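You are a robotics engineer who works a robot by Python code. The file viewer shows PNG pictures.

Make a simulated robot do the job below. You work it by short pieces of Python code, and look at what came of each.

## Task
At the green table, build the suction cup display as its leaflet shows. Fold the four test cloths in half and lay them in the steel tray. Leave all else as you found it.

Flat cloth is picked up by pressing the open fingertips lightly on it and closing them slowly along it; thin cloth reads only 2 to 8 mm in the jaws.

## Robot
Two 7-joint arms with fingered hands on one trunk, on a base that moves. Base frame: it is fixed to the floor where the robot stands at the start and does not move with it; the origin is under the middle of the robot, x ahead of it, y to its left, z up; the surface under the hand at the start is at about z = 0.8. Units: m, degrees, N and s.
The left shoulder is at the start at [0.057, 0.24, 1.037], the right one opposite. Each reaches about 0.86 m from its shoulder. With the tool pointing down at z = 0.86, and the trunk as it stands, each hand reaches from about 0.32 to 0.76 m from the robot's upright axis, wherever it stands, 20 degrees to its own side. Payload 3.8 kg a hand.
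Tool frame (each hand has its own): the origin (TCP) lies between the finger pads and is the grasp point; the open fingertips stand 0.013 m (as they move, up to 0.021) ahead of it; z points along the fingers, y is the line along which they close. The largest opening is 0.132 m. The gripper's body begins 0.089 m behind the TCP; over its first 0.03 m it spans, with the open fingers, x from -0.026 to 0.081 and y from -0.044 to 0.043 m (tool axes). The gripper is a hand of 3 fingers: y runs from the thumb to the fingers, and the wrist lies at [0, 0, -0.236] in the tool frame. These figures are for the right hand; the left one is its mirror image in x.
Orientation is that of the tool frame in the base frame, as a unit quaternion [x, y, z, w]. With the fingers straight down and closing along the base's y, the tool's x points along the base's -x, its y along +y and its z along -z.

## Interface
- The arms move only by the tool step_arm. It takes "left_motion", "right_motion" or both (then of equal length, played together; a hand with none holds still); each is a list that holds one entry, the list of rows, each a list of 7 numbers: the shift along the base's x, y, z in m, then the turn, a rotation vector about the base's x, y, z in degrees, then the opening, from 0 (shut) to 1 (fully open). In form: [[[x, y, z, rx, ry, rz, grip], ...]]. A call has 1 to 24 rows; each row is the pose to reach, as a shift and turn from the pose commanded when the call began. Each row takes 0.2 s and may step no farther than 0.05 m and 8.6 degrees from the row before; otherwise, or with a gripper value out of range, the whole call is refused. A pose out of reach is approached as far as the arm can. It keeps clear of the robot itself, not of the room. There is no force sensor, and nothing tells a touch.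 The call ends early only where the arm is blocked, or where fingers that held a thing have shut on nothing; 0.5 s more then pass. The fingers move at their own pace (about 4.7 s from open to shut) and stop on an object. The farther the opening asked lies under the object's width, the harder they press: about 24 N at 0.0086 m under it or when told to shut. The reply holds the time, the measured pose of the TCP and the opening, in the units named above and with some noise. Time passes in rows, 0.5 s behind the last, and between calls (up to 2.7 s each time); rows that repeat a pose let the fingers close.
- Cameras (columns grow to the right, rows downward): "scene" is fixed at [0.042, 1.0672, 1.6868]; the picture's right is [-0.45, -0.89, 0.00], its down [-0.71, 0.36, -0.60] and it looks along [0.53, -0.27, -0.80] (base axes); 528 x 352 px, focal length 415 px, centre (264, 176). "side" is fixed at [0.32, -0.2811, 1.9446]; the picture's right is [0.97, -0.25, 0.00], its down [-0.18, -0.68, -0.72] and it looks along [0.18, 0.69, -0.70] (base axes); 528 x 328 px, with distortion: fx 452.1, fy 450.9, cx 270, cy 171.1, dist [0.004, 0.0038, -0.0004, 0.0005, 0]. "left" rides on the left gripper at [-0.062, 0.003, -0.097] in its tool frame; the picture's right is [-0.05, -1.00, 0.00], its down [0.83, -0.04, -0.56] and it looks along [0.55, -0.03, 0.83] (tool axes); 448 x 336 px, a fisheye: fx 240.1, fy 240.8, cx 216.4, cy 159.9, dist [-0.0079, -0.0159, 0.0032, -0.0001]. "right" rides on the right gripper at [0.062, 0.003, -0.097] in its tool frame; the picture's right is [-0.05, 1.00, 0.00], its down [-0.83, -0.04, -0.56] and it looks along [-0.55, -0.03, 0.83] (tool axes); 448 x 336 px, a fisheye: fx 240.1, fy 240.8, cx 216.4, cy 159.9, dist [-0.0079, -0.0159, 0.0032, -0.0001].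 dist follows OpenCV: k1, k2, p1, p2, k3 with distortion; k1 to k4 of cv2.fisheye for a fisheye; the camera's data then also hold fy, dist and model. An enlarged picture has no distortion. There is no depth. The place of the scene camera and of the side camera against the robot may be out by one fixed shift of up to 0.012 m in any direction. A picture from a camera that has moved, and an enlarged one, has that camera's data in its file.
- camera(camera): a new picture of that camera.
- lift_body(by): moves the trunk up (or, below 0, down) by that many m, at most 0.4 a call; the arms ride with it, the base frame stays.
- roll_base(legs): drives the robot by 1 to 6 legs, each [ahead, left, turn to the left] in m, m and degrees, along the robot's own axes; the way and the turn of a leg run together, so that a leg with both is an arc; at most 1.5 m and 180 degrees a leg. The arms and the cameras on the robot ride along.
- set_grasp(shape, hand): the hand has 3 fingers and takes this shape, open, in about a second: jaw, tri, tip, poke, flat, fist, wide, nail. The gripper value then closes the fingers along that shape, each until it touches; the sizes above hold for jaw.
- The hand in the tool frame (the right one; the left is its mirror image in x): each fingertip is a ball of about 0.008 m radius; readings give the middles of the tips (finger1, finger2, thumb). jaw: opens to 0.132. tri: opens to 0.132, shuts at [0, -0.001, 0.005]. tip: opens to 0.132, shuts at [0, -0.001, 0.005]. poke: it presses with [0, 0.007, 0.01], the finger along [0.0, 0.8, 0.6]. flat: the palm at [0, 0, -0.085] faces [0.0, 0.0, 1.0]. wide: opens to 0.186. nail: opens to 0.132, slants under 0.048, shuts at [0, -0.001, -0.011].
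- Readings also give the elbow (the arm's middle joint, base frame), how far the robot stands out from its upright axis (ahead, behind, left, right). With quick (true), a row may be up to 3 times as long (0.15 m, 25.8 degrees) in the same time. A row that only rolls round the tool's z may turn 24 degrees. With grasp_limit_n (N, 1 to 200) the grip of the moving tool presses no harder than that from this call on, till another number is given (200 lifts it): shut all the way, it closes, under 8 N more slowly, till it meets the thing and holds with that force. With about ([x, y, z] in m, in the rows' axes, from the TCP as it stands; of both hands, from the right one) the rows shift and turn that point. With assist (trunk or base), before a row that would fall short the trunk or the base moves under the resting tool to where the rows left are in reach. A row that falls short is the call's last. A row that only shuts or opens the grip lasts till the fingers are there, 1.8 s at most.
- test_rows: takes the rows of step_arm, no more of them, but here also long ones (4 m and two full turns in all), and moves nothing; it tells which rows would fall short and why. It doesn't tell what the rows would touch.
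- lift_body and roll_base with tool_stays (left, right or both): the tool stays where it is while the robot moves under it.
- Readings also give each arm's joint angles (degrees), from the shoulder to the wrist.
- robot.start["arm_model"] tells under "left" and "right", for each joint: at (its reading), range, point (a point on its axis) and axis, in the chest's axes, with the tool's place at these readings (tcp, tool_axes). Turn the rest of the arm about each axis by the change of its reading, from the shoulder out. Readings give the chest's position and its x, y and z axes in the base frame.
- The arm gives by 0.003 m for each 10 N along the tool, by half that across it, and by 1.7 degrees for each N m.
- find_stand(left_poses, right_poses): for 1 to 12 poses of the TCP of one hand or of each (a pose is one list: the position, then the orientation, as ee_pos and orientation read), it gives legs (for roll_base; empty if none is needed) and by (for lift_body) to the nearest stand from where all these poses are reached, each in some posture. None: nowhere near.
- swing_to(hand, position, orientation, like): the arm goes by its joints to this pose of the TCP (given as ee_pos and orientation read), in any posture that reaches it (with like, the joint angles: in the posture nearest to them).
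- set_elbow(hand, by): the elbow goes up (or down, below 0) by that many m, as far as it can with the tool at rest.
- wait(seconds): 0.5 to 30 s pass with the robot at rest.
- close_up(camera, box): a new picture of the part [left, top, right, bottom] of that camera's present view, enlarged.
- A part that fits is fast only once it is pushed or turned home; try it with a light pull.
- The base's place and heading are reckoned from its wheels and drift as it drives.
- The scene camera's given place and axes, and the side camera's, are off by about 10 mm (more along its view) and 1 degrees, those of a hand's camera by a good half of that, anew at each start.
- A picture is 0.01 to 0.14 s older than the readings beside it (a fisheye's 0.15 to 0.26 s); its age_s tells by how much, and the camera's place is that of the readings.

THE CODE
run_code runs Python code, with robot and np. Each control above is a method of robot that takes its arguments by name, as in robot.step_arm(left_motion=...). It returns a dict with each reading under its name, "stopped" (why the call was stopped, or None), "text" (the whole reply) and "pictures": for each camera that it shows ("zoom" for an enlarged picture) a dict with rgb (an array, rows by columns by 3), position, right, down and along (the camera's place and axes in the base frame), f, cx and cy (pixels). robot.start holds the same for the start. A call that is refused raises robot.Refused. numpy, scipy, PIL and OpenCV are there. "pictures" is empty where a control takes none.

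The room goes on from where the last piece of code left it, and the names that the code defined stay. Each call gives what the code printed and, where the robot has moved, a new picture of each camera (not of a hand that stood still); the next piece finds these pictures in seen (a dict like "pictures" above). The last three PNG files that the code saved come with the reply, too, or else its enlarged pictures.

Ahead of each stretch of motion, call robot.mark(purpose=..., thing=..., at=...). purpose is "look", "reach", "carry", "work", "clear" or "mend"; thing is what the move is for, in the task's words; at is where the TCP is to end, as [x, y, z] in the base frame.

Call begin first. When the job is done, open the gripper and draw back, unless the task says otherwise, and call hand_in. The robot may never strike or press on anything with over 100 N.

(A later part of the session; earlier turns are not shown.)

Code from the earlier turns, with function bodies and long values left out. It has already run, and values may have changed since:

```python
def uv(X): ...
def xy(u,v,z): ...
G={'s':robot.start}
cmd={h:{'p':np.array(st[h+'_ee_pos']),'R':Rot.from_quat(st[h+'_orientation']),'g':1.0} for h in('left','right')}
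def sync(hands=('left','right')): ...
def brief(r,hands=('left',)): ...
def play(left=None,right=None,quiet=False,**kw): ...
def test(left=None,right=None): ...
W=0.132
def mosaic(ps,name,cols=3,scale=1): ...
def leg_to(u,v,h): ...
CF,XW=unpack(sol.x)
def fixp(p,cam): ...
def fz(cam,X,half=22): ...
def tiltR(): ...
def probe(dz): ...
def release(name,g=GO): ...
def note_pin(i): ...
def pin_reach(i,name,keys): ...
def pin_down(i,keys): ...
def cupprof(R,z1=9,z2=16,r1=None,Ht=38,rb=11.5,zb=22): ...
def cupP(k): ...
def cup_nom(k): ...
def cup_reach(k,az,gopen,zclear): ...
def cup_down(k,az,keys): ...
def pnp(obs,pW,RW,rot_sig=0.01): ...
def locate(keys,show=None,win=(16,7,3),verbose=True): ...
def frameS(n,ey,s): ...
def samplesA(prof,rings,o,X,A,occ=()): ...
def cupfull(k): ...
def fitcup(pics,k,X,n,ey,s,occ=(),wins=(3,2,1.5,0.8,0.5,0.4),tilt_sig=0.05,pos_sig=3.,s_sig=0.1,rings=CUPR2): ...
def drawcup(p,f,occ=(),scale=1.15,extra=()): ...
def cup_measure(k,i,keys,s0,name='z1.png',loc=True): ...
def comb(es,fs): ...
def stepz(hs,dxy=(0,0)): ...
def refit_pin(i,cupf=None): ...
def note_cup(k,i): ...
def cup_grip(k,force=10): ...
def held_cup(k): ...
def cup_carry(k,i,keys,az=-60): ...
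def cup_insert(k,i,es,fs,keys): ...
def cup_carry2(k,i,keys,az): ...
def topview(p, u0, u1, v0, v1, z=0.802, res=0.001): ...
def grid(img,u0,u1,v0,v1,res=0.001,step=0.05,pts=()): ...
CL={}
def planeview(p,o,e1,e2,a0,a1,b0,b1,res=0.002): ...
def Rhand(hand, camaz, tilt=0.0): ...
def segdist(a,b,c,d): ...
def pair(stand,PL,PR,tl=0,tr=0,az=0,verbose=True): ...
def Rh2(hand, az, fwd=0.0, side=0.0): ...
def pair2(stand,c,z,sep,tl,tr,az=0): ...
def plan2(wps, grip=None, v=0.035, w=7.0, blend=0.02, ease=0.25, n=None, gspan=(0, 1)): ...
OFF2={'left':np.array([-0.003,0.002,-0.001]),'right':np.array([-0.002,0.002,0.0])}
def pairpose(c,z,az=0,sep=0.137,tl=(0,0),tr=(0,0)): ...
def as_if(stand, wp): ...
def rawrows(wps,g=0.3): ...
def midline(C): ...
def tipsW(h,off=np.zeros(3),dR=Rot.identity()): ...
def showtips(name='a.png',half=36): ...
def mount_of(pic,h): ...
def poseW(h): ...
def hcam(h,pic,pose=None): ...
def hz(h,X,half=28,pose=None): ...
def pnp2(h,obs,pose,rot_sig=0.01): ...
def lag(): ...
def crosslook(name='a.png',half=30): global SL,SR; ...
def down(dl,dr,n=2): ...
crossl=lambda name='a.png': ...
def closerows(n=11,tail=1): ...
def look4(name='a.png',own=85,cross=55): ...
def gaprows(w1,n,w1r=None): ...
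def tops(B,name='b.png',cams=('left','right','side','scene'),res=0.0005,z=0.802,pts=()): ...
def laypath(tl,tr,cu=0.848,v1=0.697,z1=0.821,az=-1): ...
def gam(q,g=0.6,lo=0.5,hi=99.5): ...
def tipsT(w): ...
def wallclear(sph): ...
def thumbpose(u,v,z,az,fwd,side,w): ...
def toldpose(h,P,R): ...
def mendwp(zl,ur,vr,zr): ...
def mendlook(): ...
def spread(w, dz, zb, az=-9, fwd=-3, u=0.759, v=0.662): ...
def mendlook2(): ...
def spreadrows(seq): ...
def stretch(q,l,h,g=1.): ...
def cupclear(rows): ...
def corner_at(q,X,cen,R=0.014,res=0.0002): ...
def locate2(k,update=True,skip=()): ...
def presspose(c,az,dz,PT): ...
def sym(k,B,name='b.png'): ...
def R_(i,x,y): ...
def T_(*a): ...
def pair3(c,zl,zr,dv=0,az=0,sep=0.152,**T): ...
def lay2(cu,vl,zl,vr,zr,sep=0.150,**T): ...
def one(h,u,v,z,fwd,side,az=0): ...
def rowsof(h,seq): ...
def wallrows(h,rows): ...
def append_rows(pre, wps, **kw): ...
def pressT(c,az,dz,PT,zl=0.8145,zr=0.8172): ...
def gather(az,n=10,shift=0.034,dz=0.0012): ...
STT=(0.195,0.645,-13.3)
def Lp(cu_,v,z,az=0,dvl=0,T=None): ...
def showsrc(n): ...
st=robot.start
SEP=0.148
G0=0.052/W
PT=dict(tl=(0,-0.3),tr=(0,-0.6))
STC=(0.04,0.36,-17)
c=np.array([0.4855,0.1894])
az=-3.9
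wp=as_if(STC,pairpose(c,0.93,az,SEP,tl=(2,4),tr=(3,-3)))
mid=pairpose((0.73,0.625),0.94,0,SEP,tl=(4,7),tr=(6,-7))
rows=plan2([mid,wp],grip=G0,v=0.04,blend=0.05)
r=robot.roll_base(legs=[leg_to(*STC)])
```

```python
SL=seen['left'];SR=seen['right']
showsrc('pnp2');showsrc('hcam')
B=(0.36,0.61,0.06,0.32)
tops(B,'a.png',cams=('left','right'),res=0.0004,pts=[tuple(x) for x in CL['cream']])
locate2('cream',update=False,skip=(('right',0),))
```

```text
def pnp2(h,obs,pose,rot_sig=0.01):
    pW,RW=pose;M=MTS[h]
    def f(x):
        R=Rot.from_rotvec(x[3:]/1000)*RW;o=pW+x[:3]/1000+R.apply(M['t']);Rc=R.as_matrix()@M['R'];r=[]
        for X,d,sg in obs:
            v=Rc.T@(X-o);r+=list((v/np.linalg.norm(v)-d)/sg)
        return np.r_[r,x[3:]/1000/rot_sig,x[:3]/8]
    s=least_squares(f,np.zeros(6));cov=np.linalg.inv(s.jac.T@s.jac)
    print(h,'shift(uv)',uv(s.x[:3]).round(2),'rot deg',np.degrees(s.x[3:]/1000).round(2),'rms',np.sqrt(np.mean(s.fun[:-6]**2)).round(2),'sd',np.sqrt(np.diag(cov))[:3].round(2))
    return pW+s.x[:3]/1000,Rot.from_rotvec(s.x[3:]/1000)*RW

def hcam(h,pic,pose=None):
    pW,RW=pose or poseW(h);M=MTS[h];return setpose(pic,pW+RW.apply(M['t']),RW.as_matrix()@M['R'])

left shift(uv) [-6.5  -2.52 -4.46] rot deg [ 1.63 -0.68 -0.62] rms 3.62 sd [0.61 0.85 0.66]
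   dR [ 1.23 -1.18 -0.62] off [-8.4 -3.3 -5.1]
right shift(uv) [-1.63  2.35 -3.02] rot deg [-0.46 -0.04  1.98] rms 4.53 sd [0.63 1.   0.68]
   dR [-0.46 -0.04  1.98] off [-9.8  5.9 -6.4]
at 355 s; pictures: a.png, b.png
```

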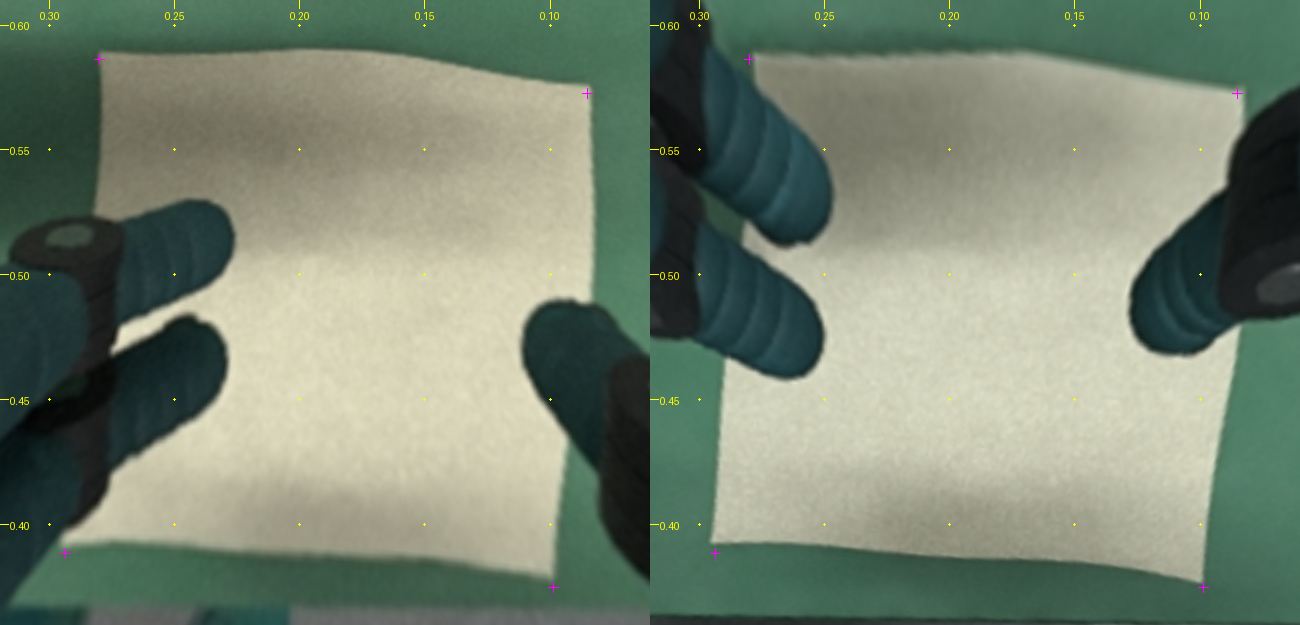

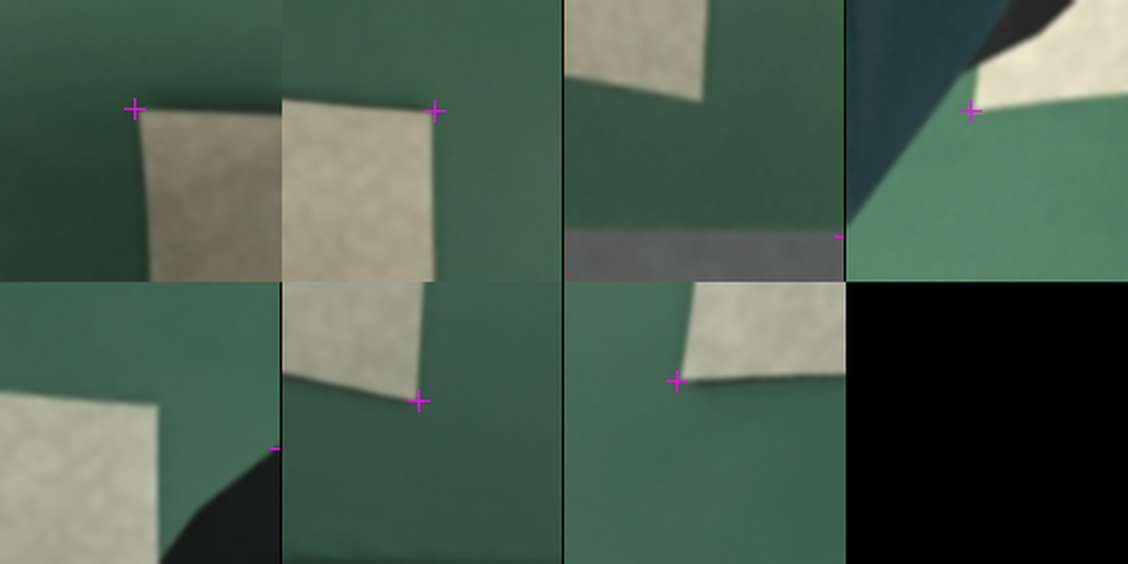

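```python
locate2('cream',update=False,skip=(('right',0),('right',1),('left',2)))
c=np.array([0.4885,0.1825]);az=-3.5
wps=[pressT(c,az,dz,PT) for dz in (0.05,0.012)]
rowsA=plan2(wps,v=0.03,blend=0.02,ease=0.3)
for h in rowsA: print(h,[tuple(uv(cmd[h]['p']+x[:3]+OFF2[h]).round(4).tolist()) for x in rowsA[h]],rowsA[h][-1][3:])
print(test(**rowsA), cmd['left']['g']*W)
```

```text
left shift(uv) [-3.06 -0.08 -1.67] rot deg [0.06 0.12 0.16] rms 0.42 sd [0.65 1.   0.72]
   dR [-0.34 -0.38  0.16] off [-5.6 -0.1 -2.4]
right shift(uv) [-2.62 -1.02 -2.35] rot deg [-0.07 -0.    0.35] rms 0.24 sd [0.84 1.05 0.81]
   dR [-0.07 -0.    0.35] off [-10.    2.4  -5.7]
left [(0.5577, 0.1799, 0.92), (0.56, 0.1795, 0.8928), (0.562, 0.1791, 0.8632), (0.5624, 0.179, 0.8358), (0.5624, 0.179, 0.8258)] [4.083502973472908, 2.677768837565787, 0.7252043698201772, 0.3939393939393939]
right [(0.4104, 0.1911, 0.9204), (0.4125, 0.1896, 0.8931), (0.4143, 0.1883, 0.8632), (0.4147, 0.188, 0.8358), (0.4147, 0.188, 0.8258)] [-2.8609205895503496, 2.793642599273614, 0.7464883456387756, 0.3939393939393939]
True 0.052
at 355 s; pictures: scene, side, b.png
```

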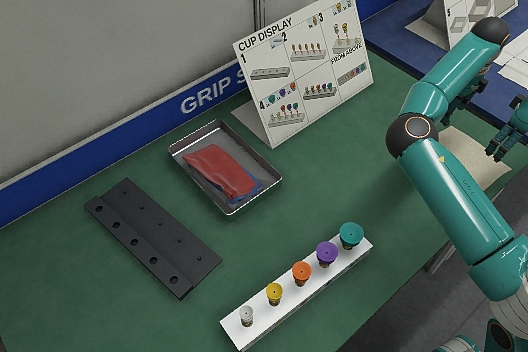

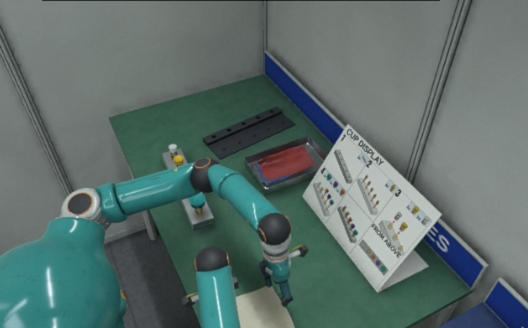

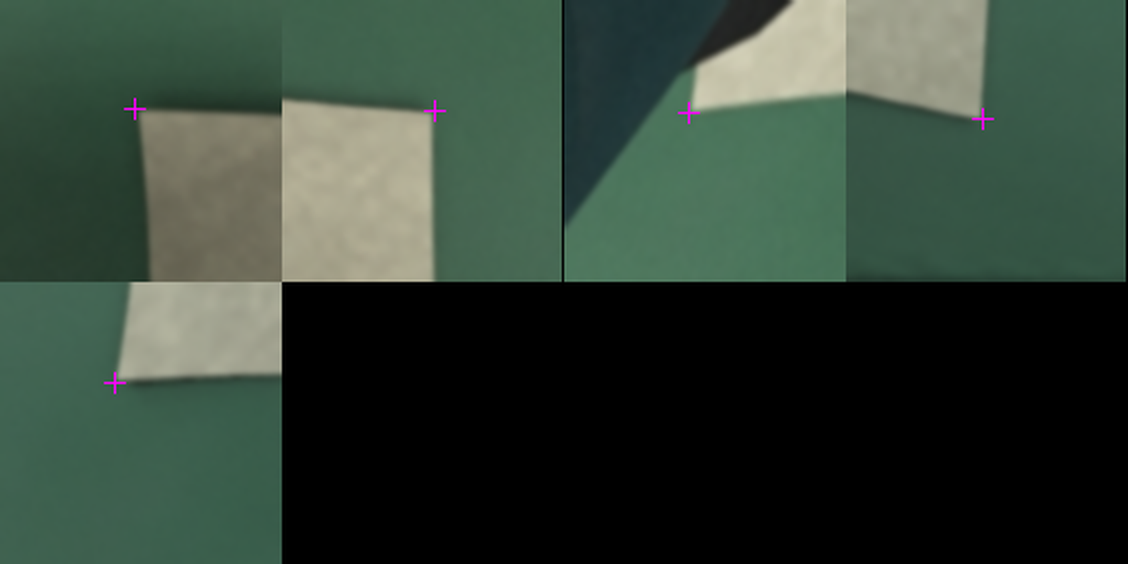

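```python
rB=rawrows([pressT(c,az,dz,PT) for dz in (0.0105,0.0045,0.0012,-0.0003)],g=G0)
rows={h:rowsA[h][:4]+rB[h] for h in rB}
robot.mark(purpose='reach',thing='cream test cloth',at=[float(x) for x in xy(c[0],c[1],0.815)])
play(**rows);lag()
SL=SR=None
SL=robot.camera(camera='left')['pictures']['left'];SR=robot.camera(camera='right')['pictures']['right']
look4()
sym('cream',(0.36,0.61,0.06,0.32))
```

```text
t 356.4 stopped None | left p [0.5086 0.3022 0.8152] (cmd [0.5088 0.3029 0.8142]) z-axis [-0.005  0.014 -1.   ] w 0.0505 q [118  32 -74  74 -90  92  -9] elbow(uv) [0.51 0.47 1.04] | right p [0.3681 0.2738 0.8175] (cmd [0.3681 0.2743 0.8169]) z-axis [ 0.001  0.008 -1.   ] w 0.0510 q [116  53 -76 118  94 -87 -13] elbow(uv) [ 0.31 -0.1   1.07] | base [-0.0509, 0.3584, -4.0] chest [-0.0, 0.3563, 1.0359]
left lag mm [-0.37 -0.64  1.  ] tips [[-12.2, 32.7, 4.7], [11.9, 32.9, 6.3], [0.1, -35.1, 3.7]] w 0.0505
right lag mm [-0.08 -0.53  0.6 ] tips [[12.6, 33.7, 6.3], [-12.1, 34.3, 4.6], [-0.2, -35.5, 4.4]] w 0.051
TCPs [[0.5621, 0.1783], [0.4146, 0.1875]]
left tilt dev [ 0.08 -0.25 -0.05]
right tilt dev [-0.12 -0.18 -0.05]
at 356 s; pictures: scene, right, left, side, a.png, b.png
```

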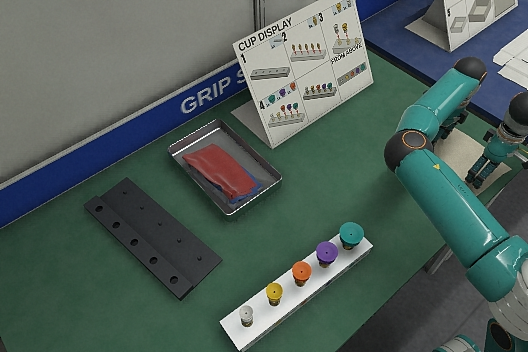

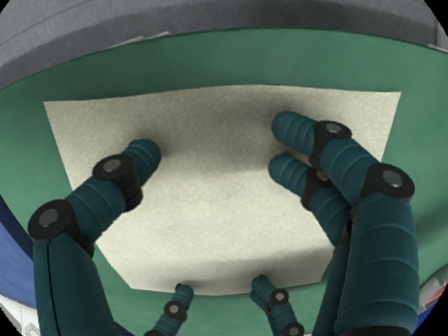

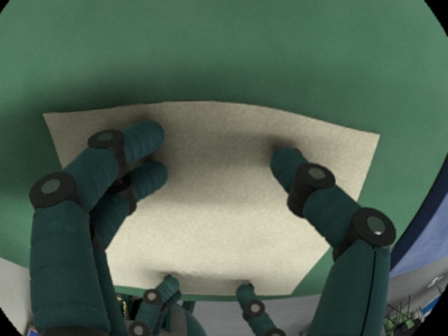

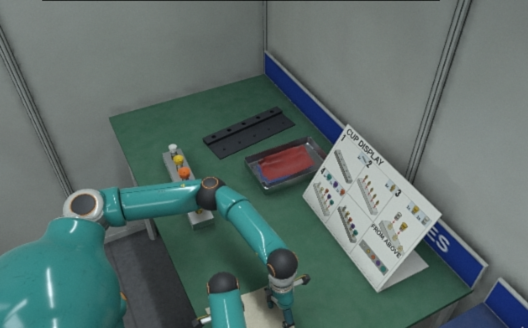

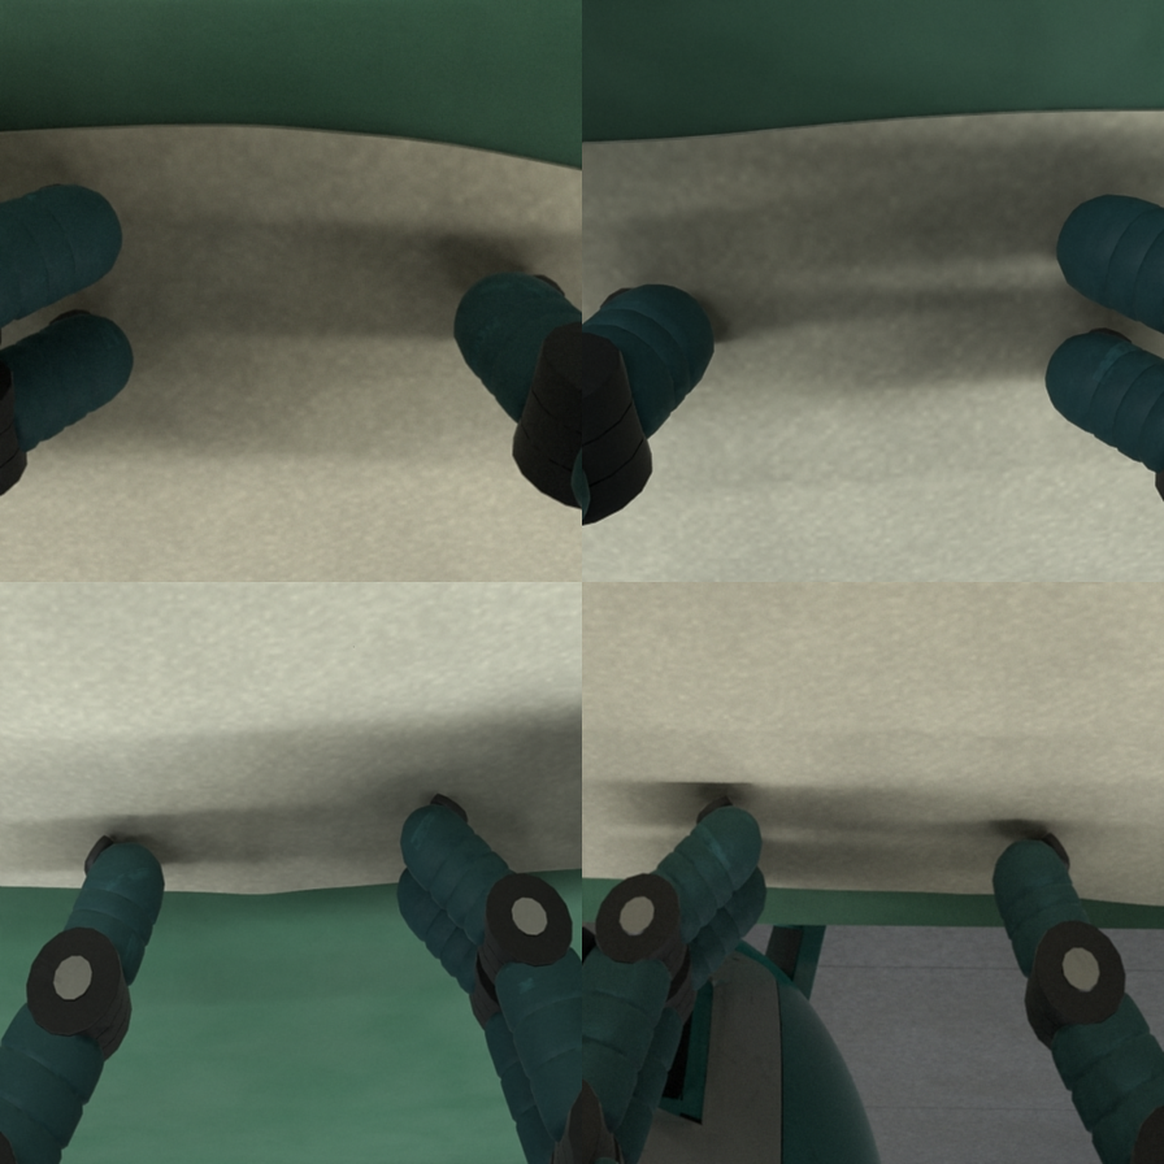

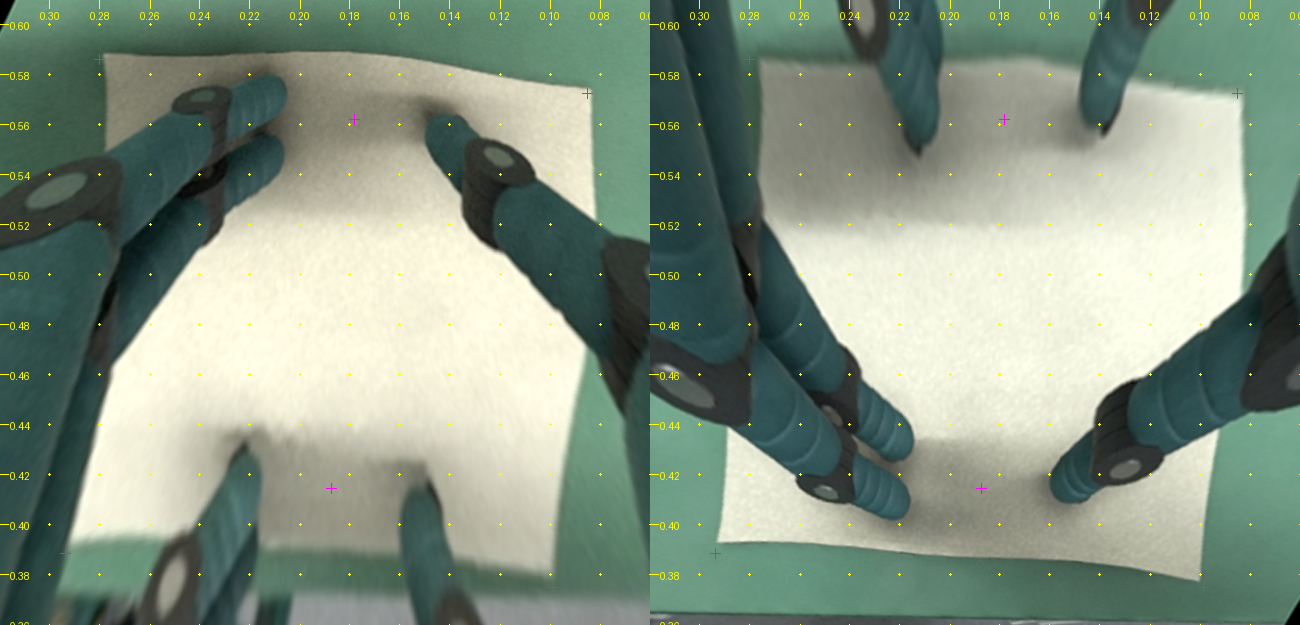

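```python
g_=gather(az)
dzp={'left':0.0017,'right':0.0021}
rows={}
for h in g_:
    pre=[[0,0,-dzp[h],0,0,0,cmd[h]['g']]]
    rows[h]=pre+[[x[0],x[1],x[2]-dzp[h]]+x[3:] for x in g_[h]]
robot.mark(purpose='work',thing='cream test cloth',at=[float(x) for x in xy(c[0],c[1]-0.034,0.812)])
play(**rows);lag()
SL=robot.camera(camera='left')['pictures']['left'];SR=robot.camera(camera='right')['pictures']['right']
look4()
sym('cream',(0.36,0.61,0.03,0.29))
```

```text
t 359.1 stopped None | left p [0.514  0.2699 0.8124] (cmd [0.5146 0.2694 0.8113]) z-axis [-0.005  0.016 -1.   ] w 0.0084 q [119  26 -74  65 -90  92 -11] elbow(uv) [0.5  0.43 1.04] | right p [0.3733 0.2423 0.8172] (cmd [0.3738 0.2408 0.8136]) z-axis [ 0.001  0.01  -1.   ] w 0.0000 q [114  59 -75 120  94 -86 -18] elbow(uv) [ 0.28 -0.12  1.07] | base [-0.0509, 0.3585, -4.0] chest [-0.0006, 0.3568, 1.0359]
left lag mm [-0.47  0.63  1.1 ] tips [[-12.4, 7.5, 2.5], [11.8, 7.0, 3.0], [0.7, -3.9, 0.5]] w 0.0084
right lag mm [-0.19  1.55  3.6 ] tips [[11.4, 5.2, 4.4], [-12.2, 4.6, 5.5], [-0.1, -6.5, 4.3]] w 0.0
TCPs [[0.5599, 0.1457], [0.4124, 0.1556]]
left tilt dev [ 0.2  -0.24 -0.05]
right tilt dev [-0.01 -0.17 -0.05]
at 359 s; pictures: scene, right, left, side, a.png, b.png
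```

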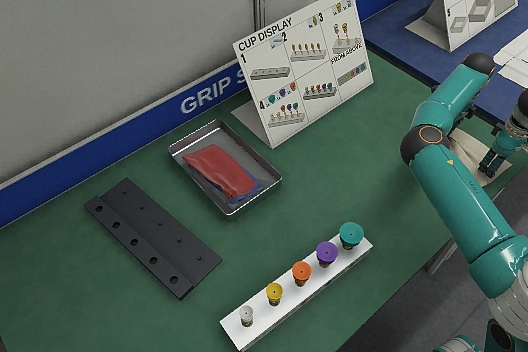

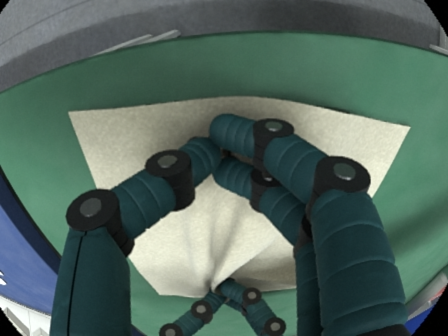

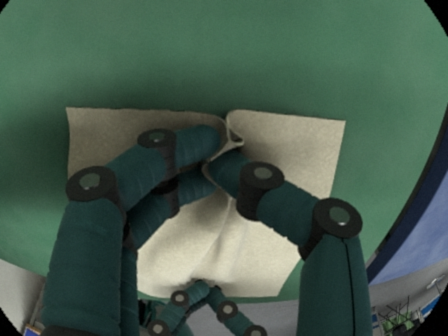

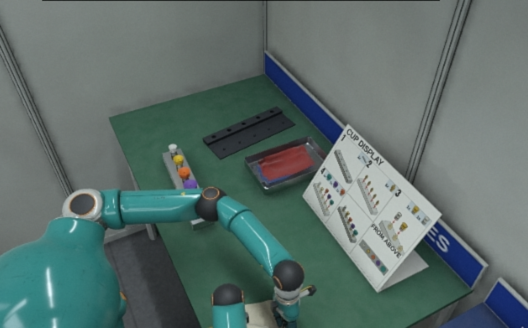

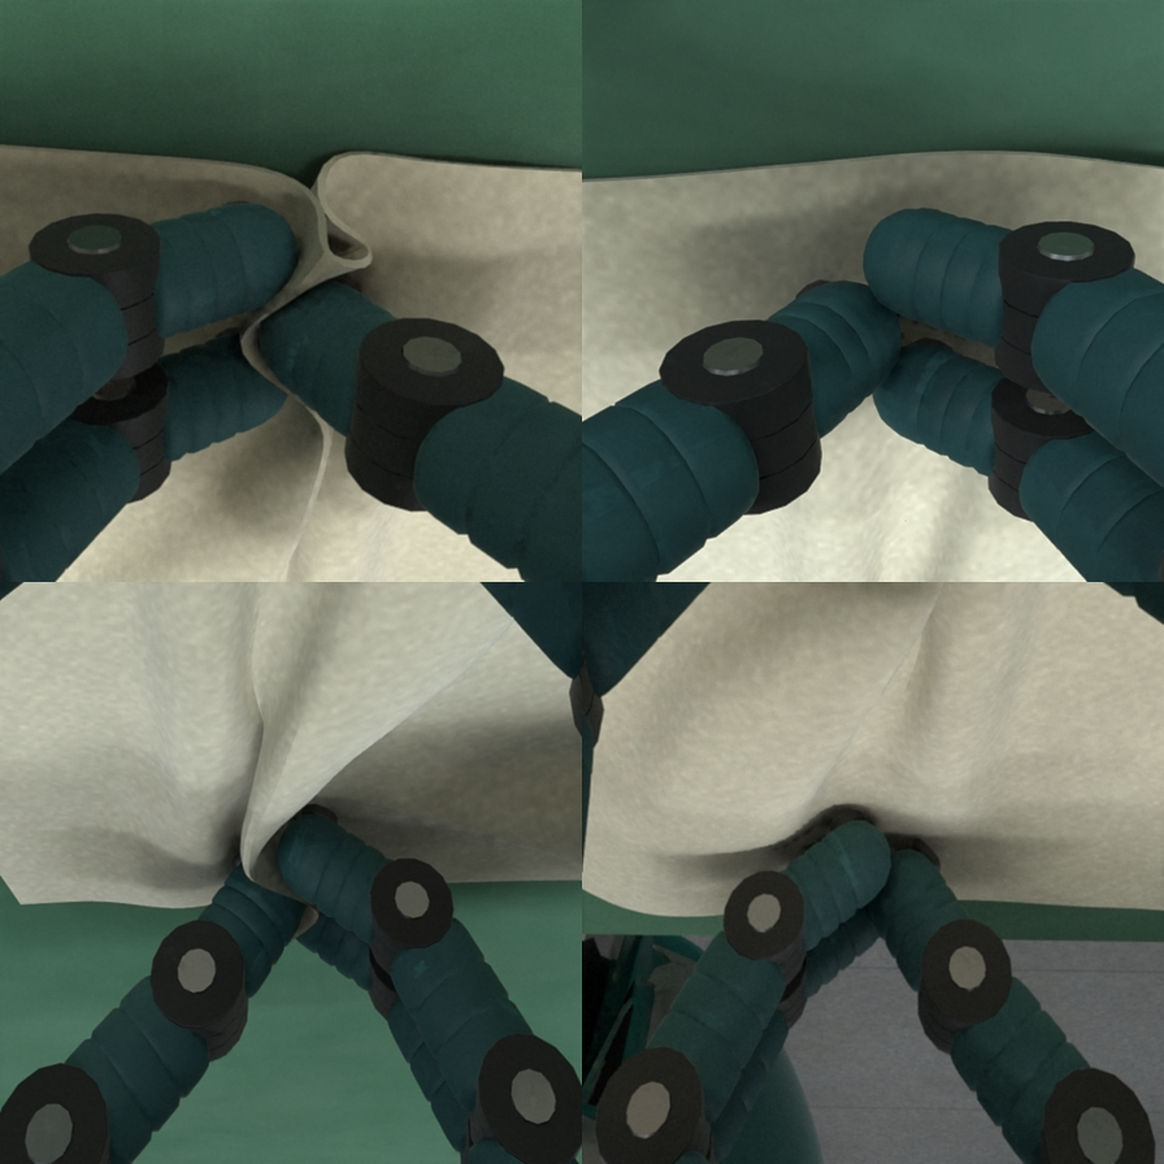

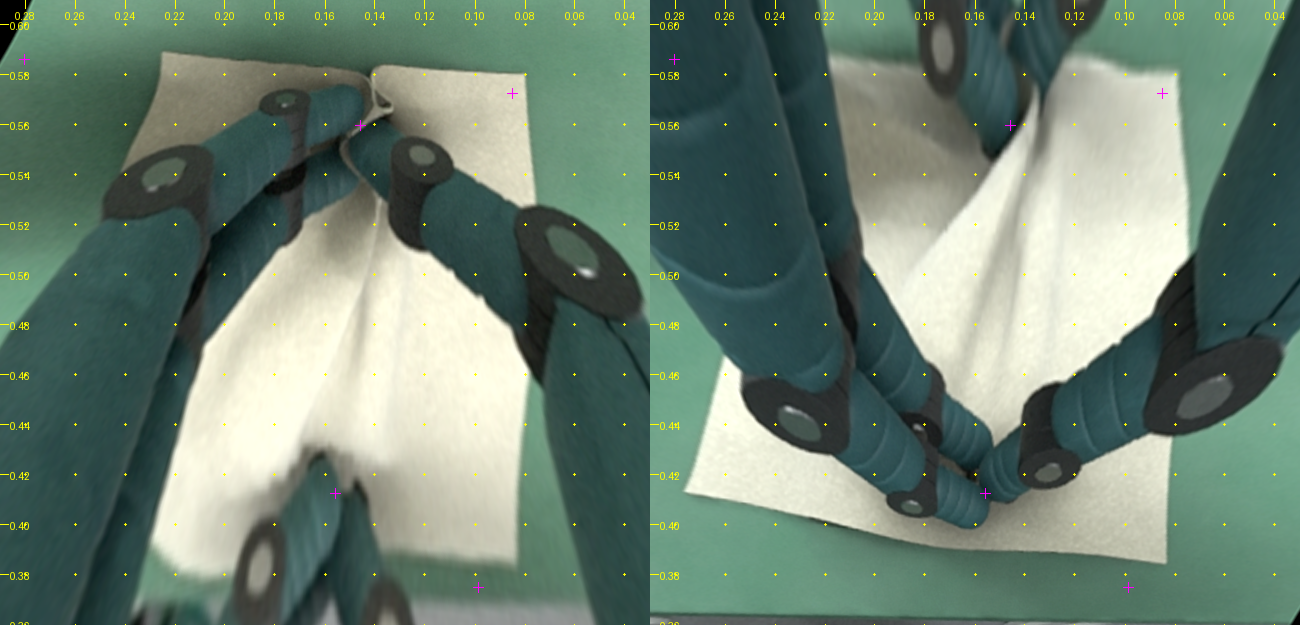

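```python
robot.mark(purpose='mend',thing='cream test cloth',at=[float(x) for x in xy(0.420,0.168,0.828)])
n=9
pR,RR=one('right',0.420,0.168,0.828,0,-0.6,az=-6.5)
dR_=(RR*cmd['right']['R'].inv()).as_rotvec(degrees=True);dp=pR-cmd['right']['p']
zs=[0.35,0.75,0.95,1,1,1,1,1,1];hs_=[0,0.05,0.2,0.42,0.64,0.82,0.94,1,1];gs=[0,0.125,0.25,0.375,0.5,0.625,0.75,0.875,1]
rows={'right':[[float(x) for x in np.r_[dp[:2]*hs_[i],dp[2]*zs[i],dR_*hs_[i],G0*gs[i]]] for i in range(n)],
      'left':[[0,0,float(0.022*x),0,0,0,0.0] for x in (0,0.05,0.18,0.36,0.56,0.75,0.9,0.98,1)]}
print(dp,dR_)
play(**rows);lag()
SL=robot.camera(camera='left')['pictures']['left'];SR=robot.camera(camera='right')['pictures']['right']
look4()
sym('cream',(0.36,0.61,0.03,0.29))
```

```text
[0.0039 0.0162 0.0178] [ 0. -0. -3.]
t 361.4 stopped None | left p [0.5144 0.2686 0.8334] (cmd [0.5146 0.2694 0.8333]) z-axis [-0.005  0.014 -1.   ] w 0.0055 q [121  26 -73  65 -89  94 -11] elbow(uv) [0.5  0.43 1.05] | right p [0.378  0.2563 0.8316] (cmd [0.3777 0.2571 0.8314]) z-axis [-0.     0.008 -1.   ] w 0.0508 q [116  56 -74 117  96 -88 -14] elbow(uv) [ 0.29 -0.11  1.07] | base [-0.0509, 0.3584, -4.0] chest [0.0002, 0.3564, 1.0358]
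left lag mm [-0.38 -0.73  0.1 ] tips [[-12.4, 7.5, 2.5], [11.8, 7.0, 3.0], [0.7, -3.9, 0.5]] w 0.0055
right lag mm [ 0.12 -0.82  0.21] tips [[12.6, 34.2, 4.7], [-11.7, 34.7, 5.6], [0.7, -35.0, 5.5]] w 0.0508
TCPs [[0.56, 0.1443], [0.4202, 0.1682]]
left tilt dev [ 0.08 -0.25 -0.05]
right tilt dev [-0.14 -0.04  0.08]
at 361 s; pictures: scene, right, left, side, a.png, b.png
```

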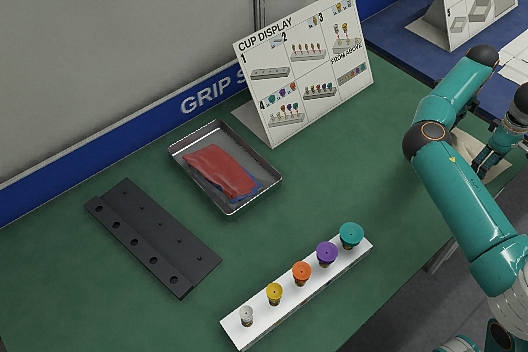

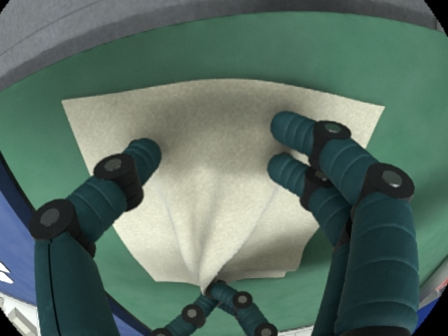

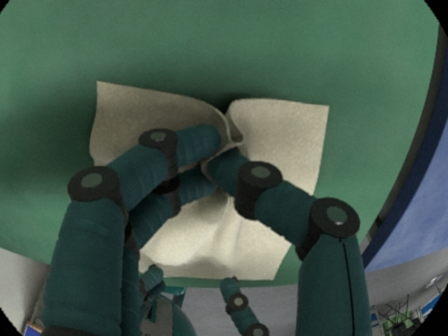

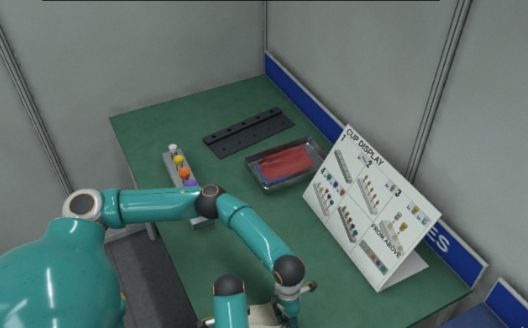

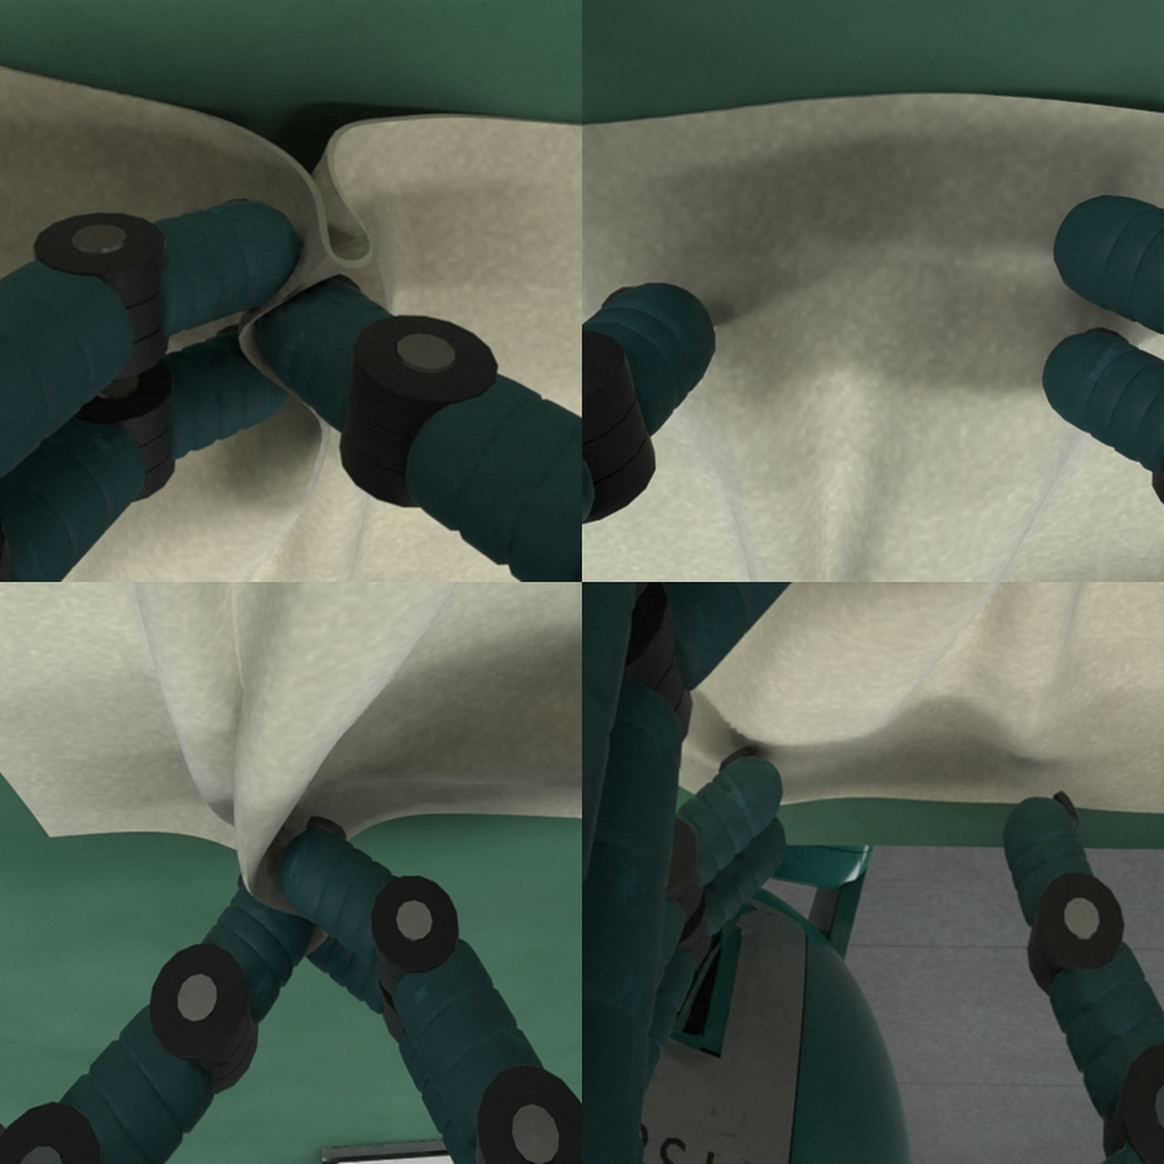

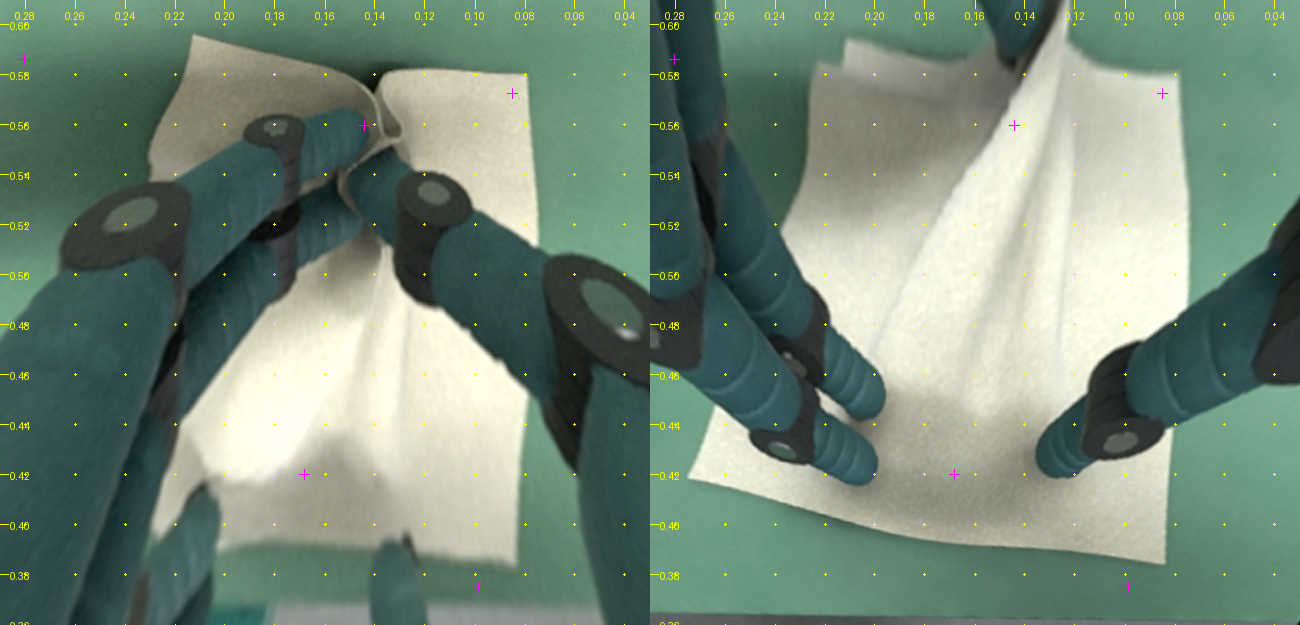

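```python
az2=-6.5
z0=cmd['right']['p'][2];zp=0.8148-z0
d=xy(np.sin(np.radians(az2)),-np.cos(np.radians(az2)),0);n=10
rr=[[0,0,float(zp*x),0,0,0,G0] for x in (0.4,0.78,0.95,1.0)]
rr+=[[float(x) for x in np.r_[d*0.030*(i+1)/n+[0,0,zp-0.0012*np.clip((i-3)/(n-4),0,1)],0,0,0,G0*(1-(i+1)/n)]] for i in range(n)]
robot.mark(purpose='mend',thing='cream test cloth',at=[float(x) for x in xy(0.417,0.138,0.812)])
play(right=rr);lag()
SL=robot.camera(camera='left')['pictures']['left'];SR=robot.camera(camera='right')['pictures']['right']
look4()
sym('cream',(0.36,0.61,0.03,0.29))
```

```text
t 364.7 stopped None | right p [0.3809 0.2285 0.8155] (cmd [0.3812 0.2273 0.8136]) z-axis [ 0.001  0.012 -1.   ] w 0.0084 q [113  61 -75 119  94 -86 -18] elbow(uv) [ 0.28 -0.13  1.07] | base [-0.0509, 0.3584, -4.0] chest [-0.0001, 0.3568, 1.0369]
left lag mm [-0.65 -0.15  0.3 ] tips [[-12.4, 7.5, 2.5], [11.8, 7.0, 3.0], [0.7, -3.9, 0.5]] w 0.0055
right lag mm [-0.06  1.27  1.9 ] tips [[12.3, 8.2, 2.8], [-12.1, 6.4, 3.4], [0.5, -3.6, 0.1]] w 0.0084
TCPs [[0.5597, 0.1449], [0.4167, 0.1405]]
left tilt dev [ 0.08 -0.25 -0.05]
right tilt dev [ 0.1  -0.15  0.08]
at 365 s; pictures: scene, right, side, a.png, b.png
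```

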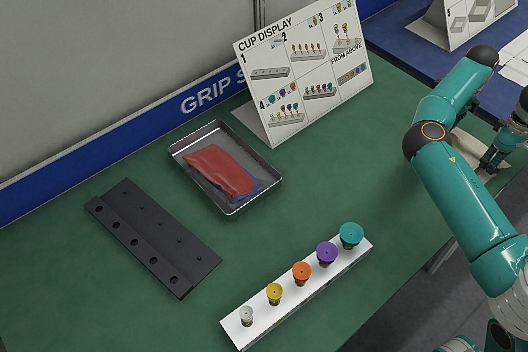

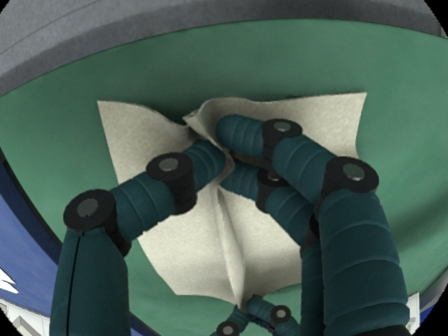

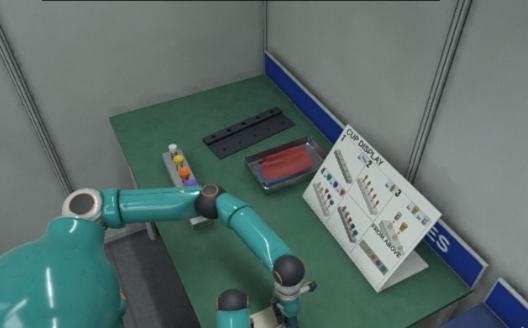

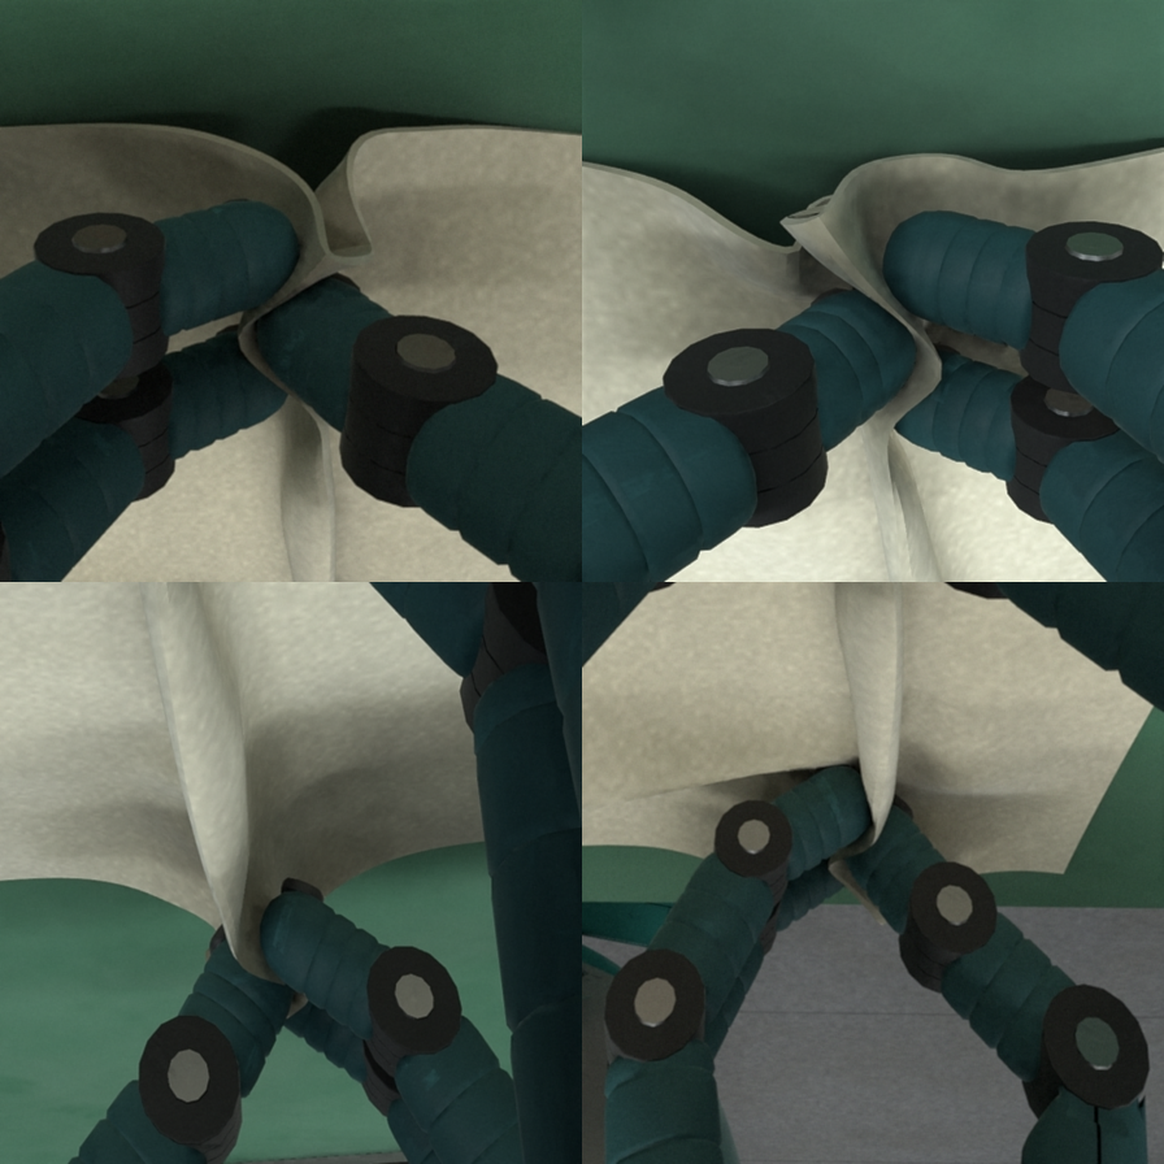

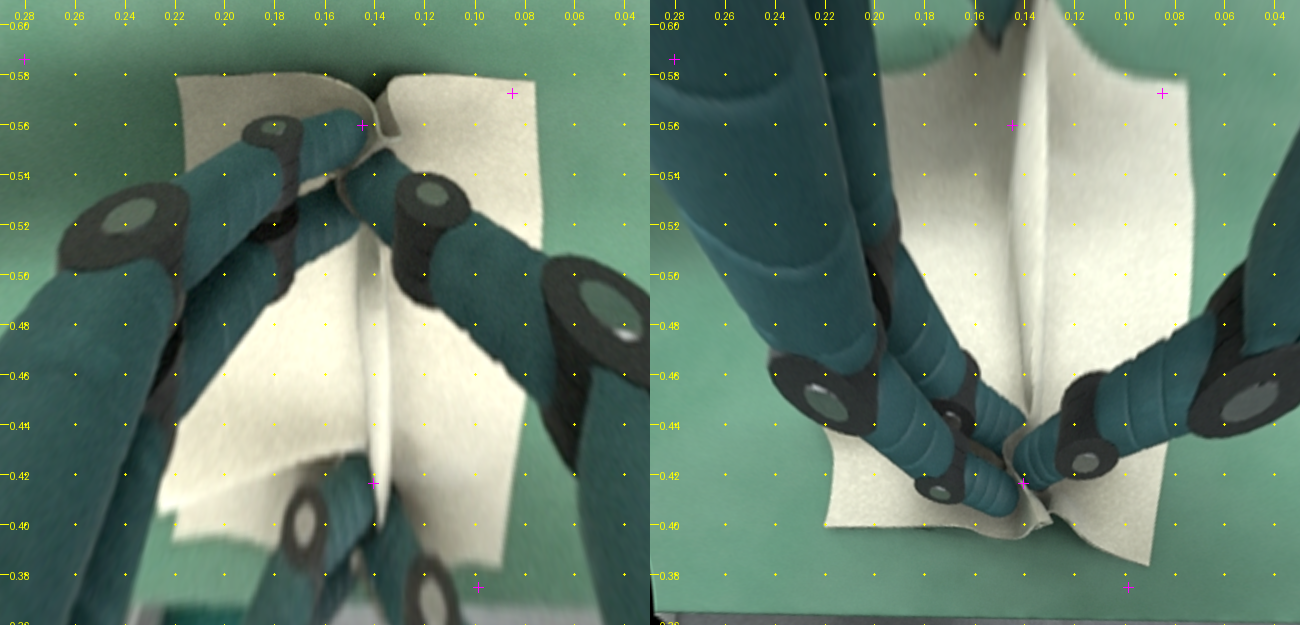

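```python
def ray_(p,px):
    d=p['along']+p['right']*(px[0]-p['cx'])/p['f']+p['down']*(px[1]-p['cy'])/p.get('fy',p['f']);return np.array(p['position']),d/np.linalg.norm(d)
def tri_(pa,xa,pb,xb):
    A=np.zeros((3,3));b=np.zeros(3)
    for o,d in(ray_(pa,xa),ray_(pb,xb)):
        M=np.eye(3)-np.outer(d,d);A+=M;b+=M@o
    return np.linalg.solve(A,b)
psc=fixp(seen['scene'],'sc');psi=fixp(seen['side'],'si')
print('leaflet top-left',uv(tri_(psc,(233,43),psi,(348,124))).round(3),'foot-left',uv(tri_(psc,(273,148),psi,(303,197))).round(3))
SEPc=0.1435
pl=uv(poseW('left')[0]);pr=uv(poseW('right')[0]);cc=(pl+pr)[:2]/2;print(cc,np.degrees(np.arctan2(pl[1]-pr[1],pl[0]-pr[0])))
w1=pairpose(cc,0.850,0.5,SEPc,**PT);w2=pairpose(cc+[0.004,0.003],0.925,0,SEPc,**PT)
TYh=dict(tl=(4,6),tr=(4,-4))
w3=as_if(STT,pairpose((0.765,0.625),0.955,0,SEPc,**TYh))
print(uv(w3[0]).round(3),uv(w3[2]).round(3))
rows=plan2([w1,w2,w3],v=0.02,blend=0.03,ease=0.25)
print(len(rows['left']),test(**rows))
for a,b in zip(rows['left'],rows['right']):
    A=cmd['left']['p']+a[:3]+OFF2['left'];Bq=cmd['right']['p']+b[:3]+OFF2['right'];print(uv(A).round(3),uv(Bq).round(3),round(np.linalg.norm(A-Bq),4))
```

```text
leaflet top-left [0.994 0.53  1.067] foot-left [0.845 0.529 0.804]
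[0.4882 0.1427] 1.7768743409198842
[0.674 0.295 0.956] [0.535 0.301 0.958]
21 True
[0.56  0.145 0.833] [0.417 0.139 0.812] 0.1453
[0.56  0.145 0.836] [0.417 0.14  0.817] 0.1449
[0.56  0.145 0.84 ] [0.417 0.141 0.827] 0.1443
[0.56  0.145 0.847] [0.417 0.142 0.839] 0.1438
[0.561 0.145 0.858] [0.417 0.143 0.856] 0.1435
[0.561 0.145 0.875] [0.418 0.144 0.875] 0.1435
[0.562 0.146 0.894] [0.419 0.145 0.894] 0.1435
[0.565 0.149 0.912] [0.422 0.149 0.912] 0.1435
[0.573 0.159 0.925] [0.429 0.16  0.925] 0.1435
[0.583 0.173 0.93 ] [0.44  0.175 0.93 ] 0.1435
[0.594 0.188 0.933] [0.45  0.191 0.933] 0.1435
[0.604 0.203 0.936] [0.461 0.206 0.936] 0.1435
[0.615 0.217 0.939] [0.471 0.222 0.939] 0.1436
[0.625 0.232 0.942] [0.482 0.238 0.942] 0.1436
[0.636 0.247 0.945] [0.492 0.253 0.945] 0.1436
[0.646 0.262 0.948] [0.503 0.269 0.948] 0.1437
[0.656 0.274 0.95 ] [0.512 0.282 0.951] 0.1437
[0.663 0.284 0.952] [0.519 0.293 0.953] 0.1438
[0.668 0.291 0.954] [0.524 0.3   0.954] 0.1438
[0.671 0.295 0.955] [0.527 0.305 0.955] 0.1438
[0.672 0.297 0.955] [0.528 0.306 0.955] 0.1438
at 365 s; pictures: scene, side
```

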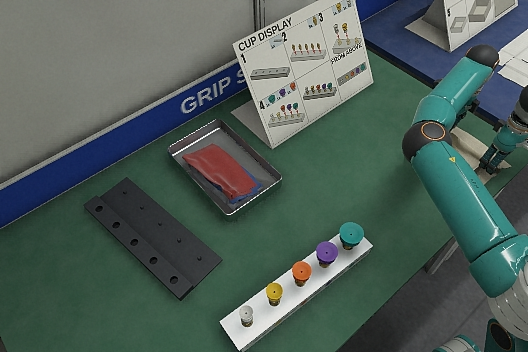

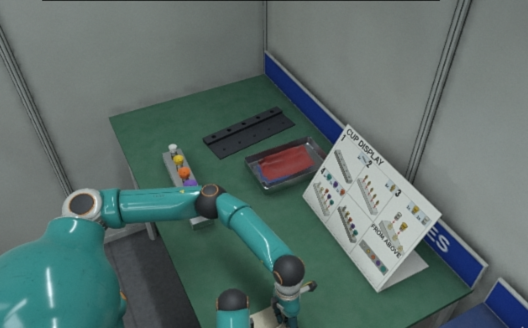

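```python
TYh=dict(tl=(6,8),tr=(6,-6))
w3=as_if(STT,pairpose((0.80,0.622),0.955,0,SEPc,**TYh))
rows=plan2([w1,w2,w3],v=0.023,blend=0.035,ease=0.25)
print(len(rows['left']),test(**rows))
robot.mark(purpose='work',thing='cream test cloth',at=[float(x) for x in (w3[0]+w3[2])/2])
play(**rows);lag()
SL=robot.camera(camera='left')['pictures']['left'];SR=robot.camera(camera='right')['pictures']['right']
X=(poseW('left')[0]+poseW('right')[0])/2-[0,0,0.04]
mosaic([fz('side',X,55),fz('scene',X,60)],'a.png',2,1.4)
```

```text
19 True
t 369.0 stopped None | left p [0.6227 0.4445 0.9561] (cmd [0.6231 0.4452 0.9556]) z-axis [ 0.119 -0.108 -0.987] w 0.0043 q [124  49 -66  62 -87  97 -35] elbow(uv) [0.51 0.55 1.11] | right p [0.486  0.4175 0.9585] (cmd [0.4863 0.4183 0.9585]) z-axis [ 0.08   0.119 -0.99 ] w 0.0055 q [133  30 -70  73 100 -93 -29] elbow(uv) [0.36 0.04 1.13] | base [-0.0509, 0.3584, -4.0] chest [0.0003, 0.3563, 1.0354]
left lag mm [-0.57 -0.59  0.55] tips [[-12.4, 7.5, 2.5], [11.8, 6.5, 3.5], [-0.2, -4.3, 0.2]] w 0.0043
right lag mm [-0.49 -0.7   0.01] tips [[11.4, 8.0, 4.7], [-12.3, 6.0, 3.0], [-0.6, -2.9, 1.6]] w 0.0055
at 370 s; pictures: scene, right, left, side, a.png
```

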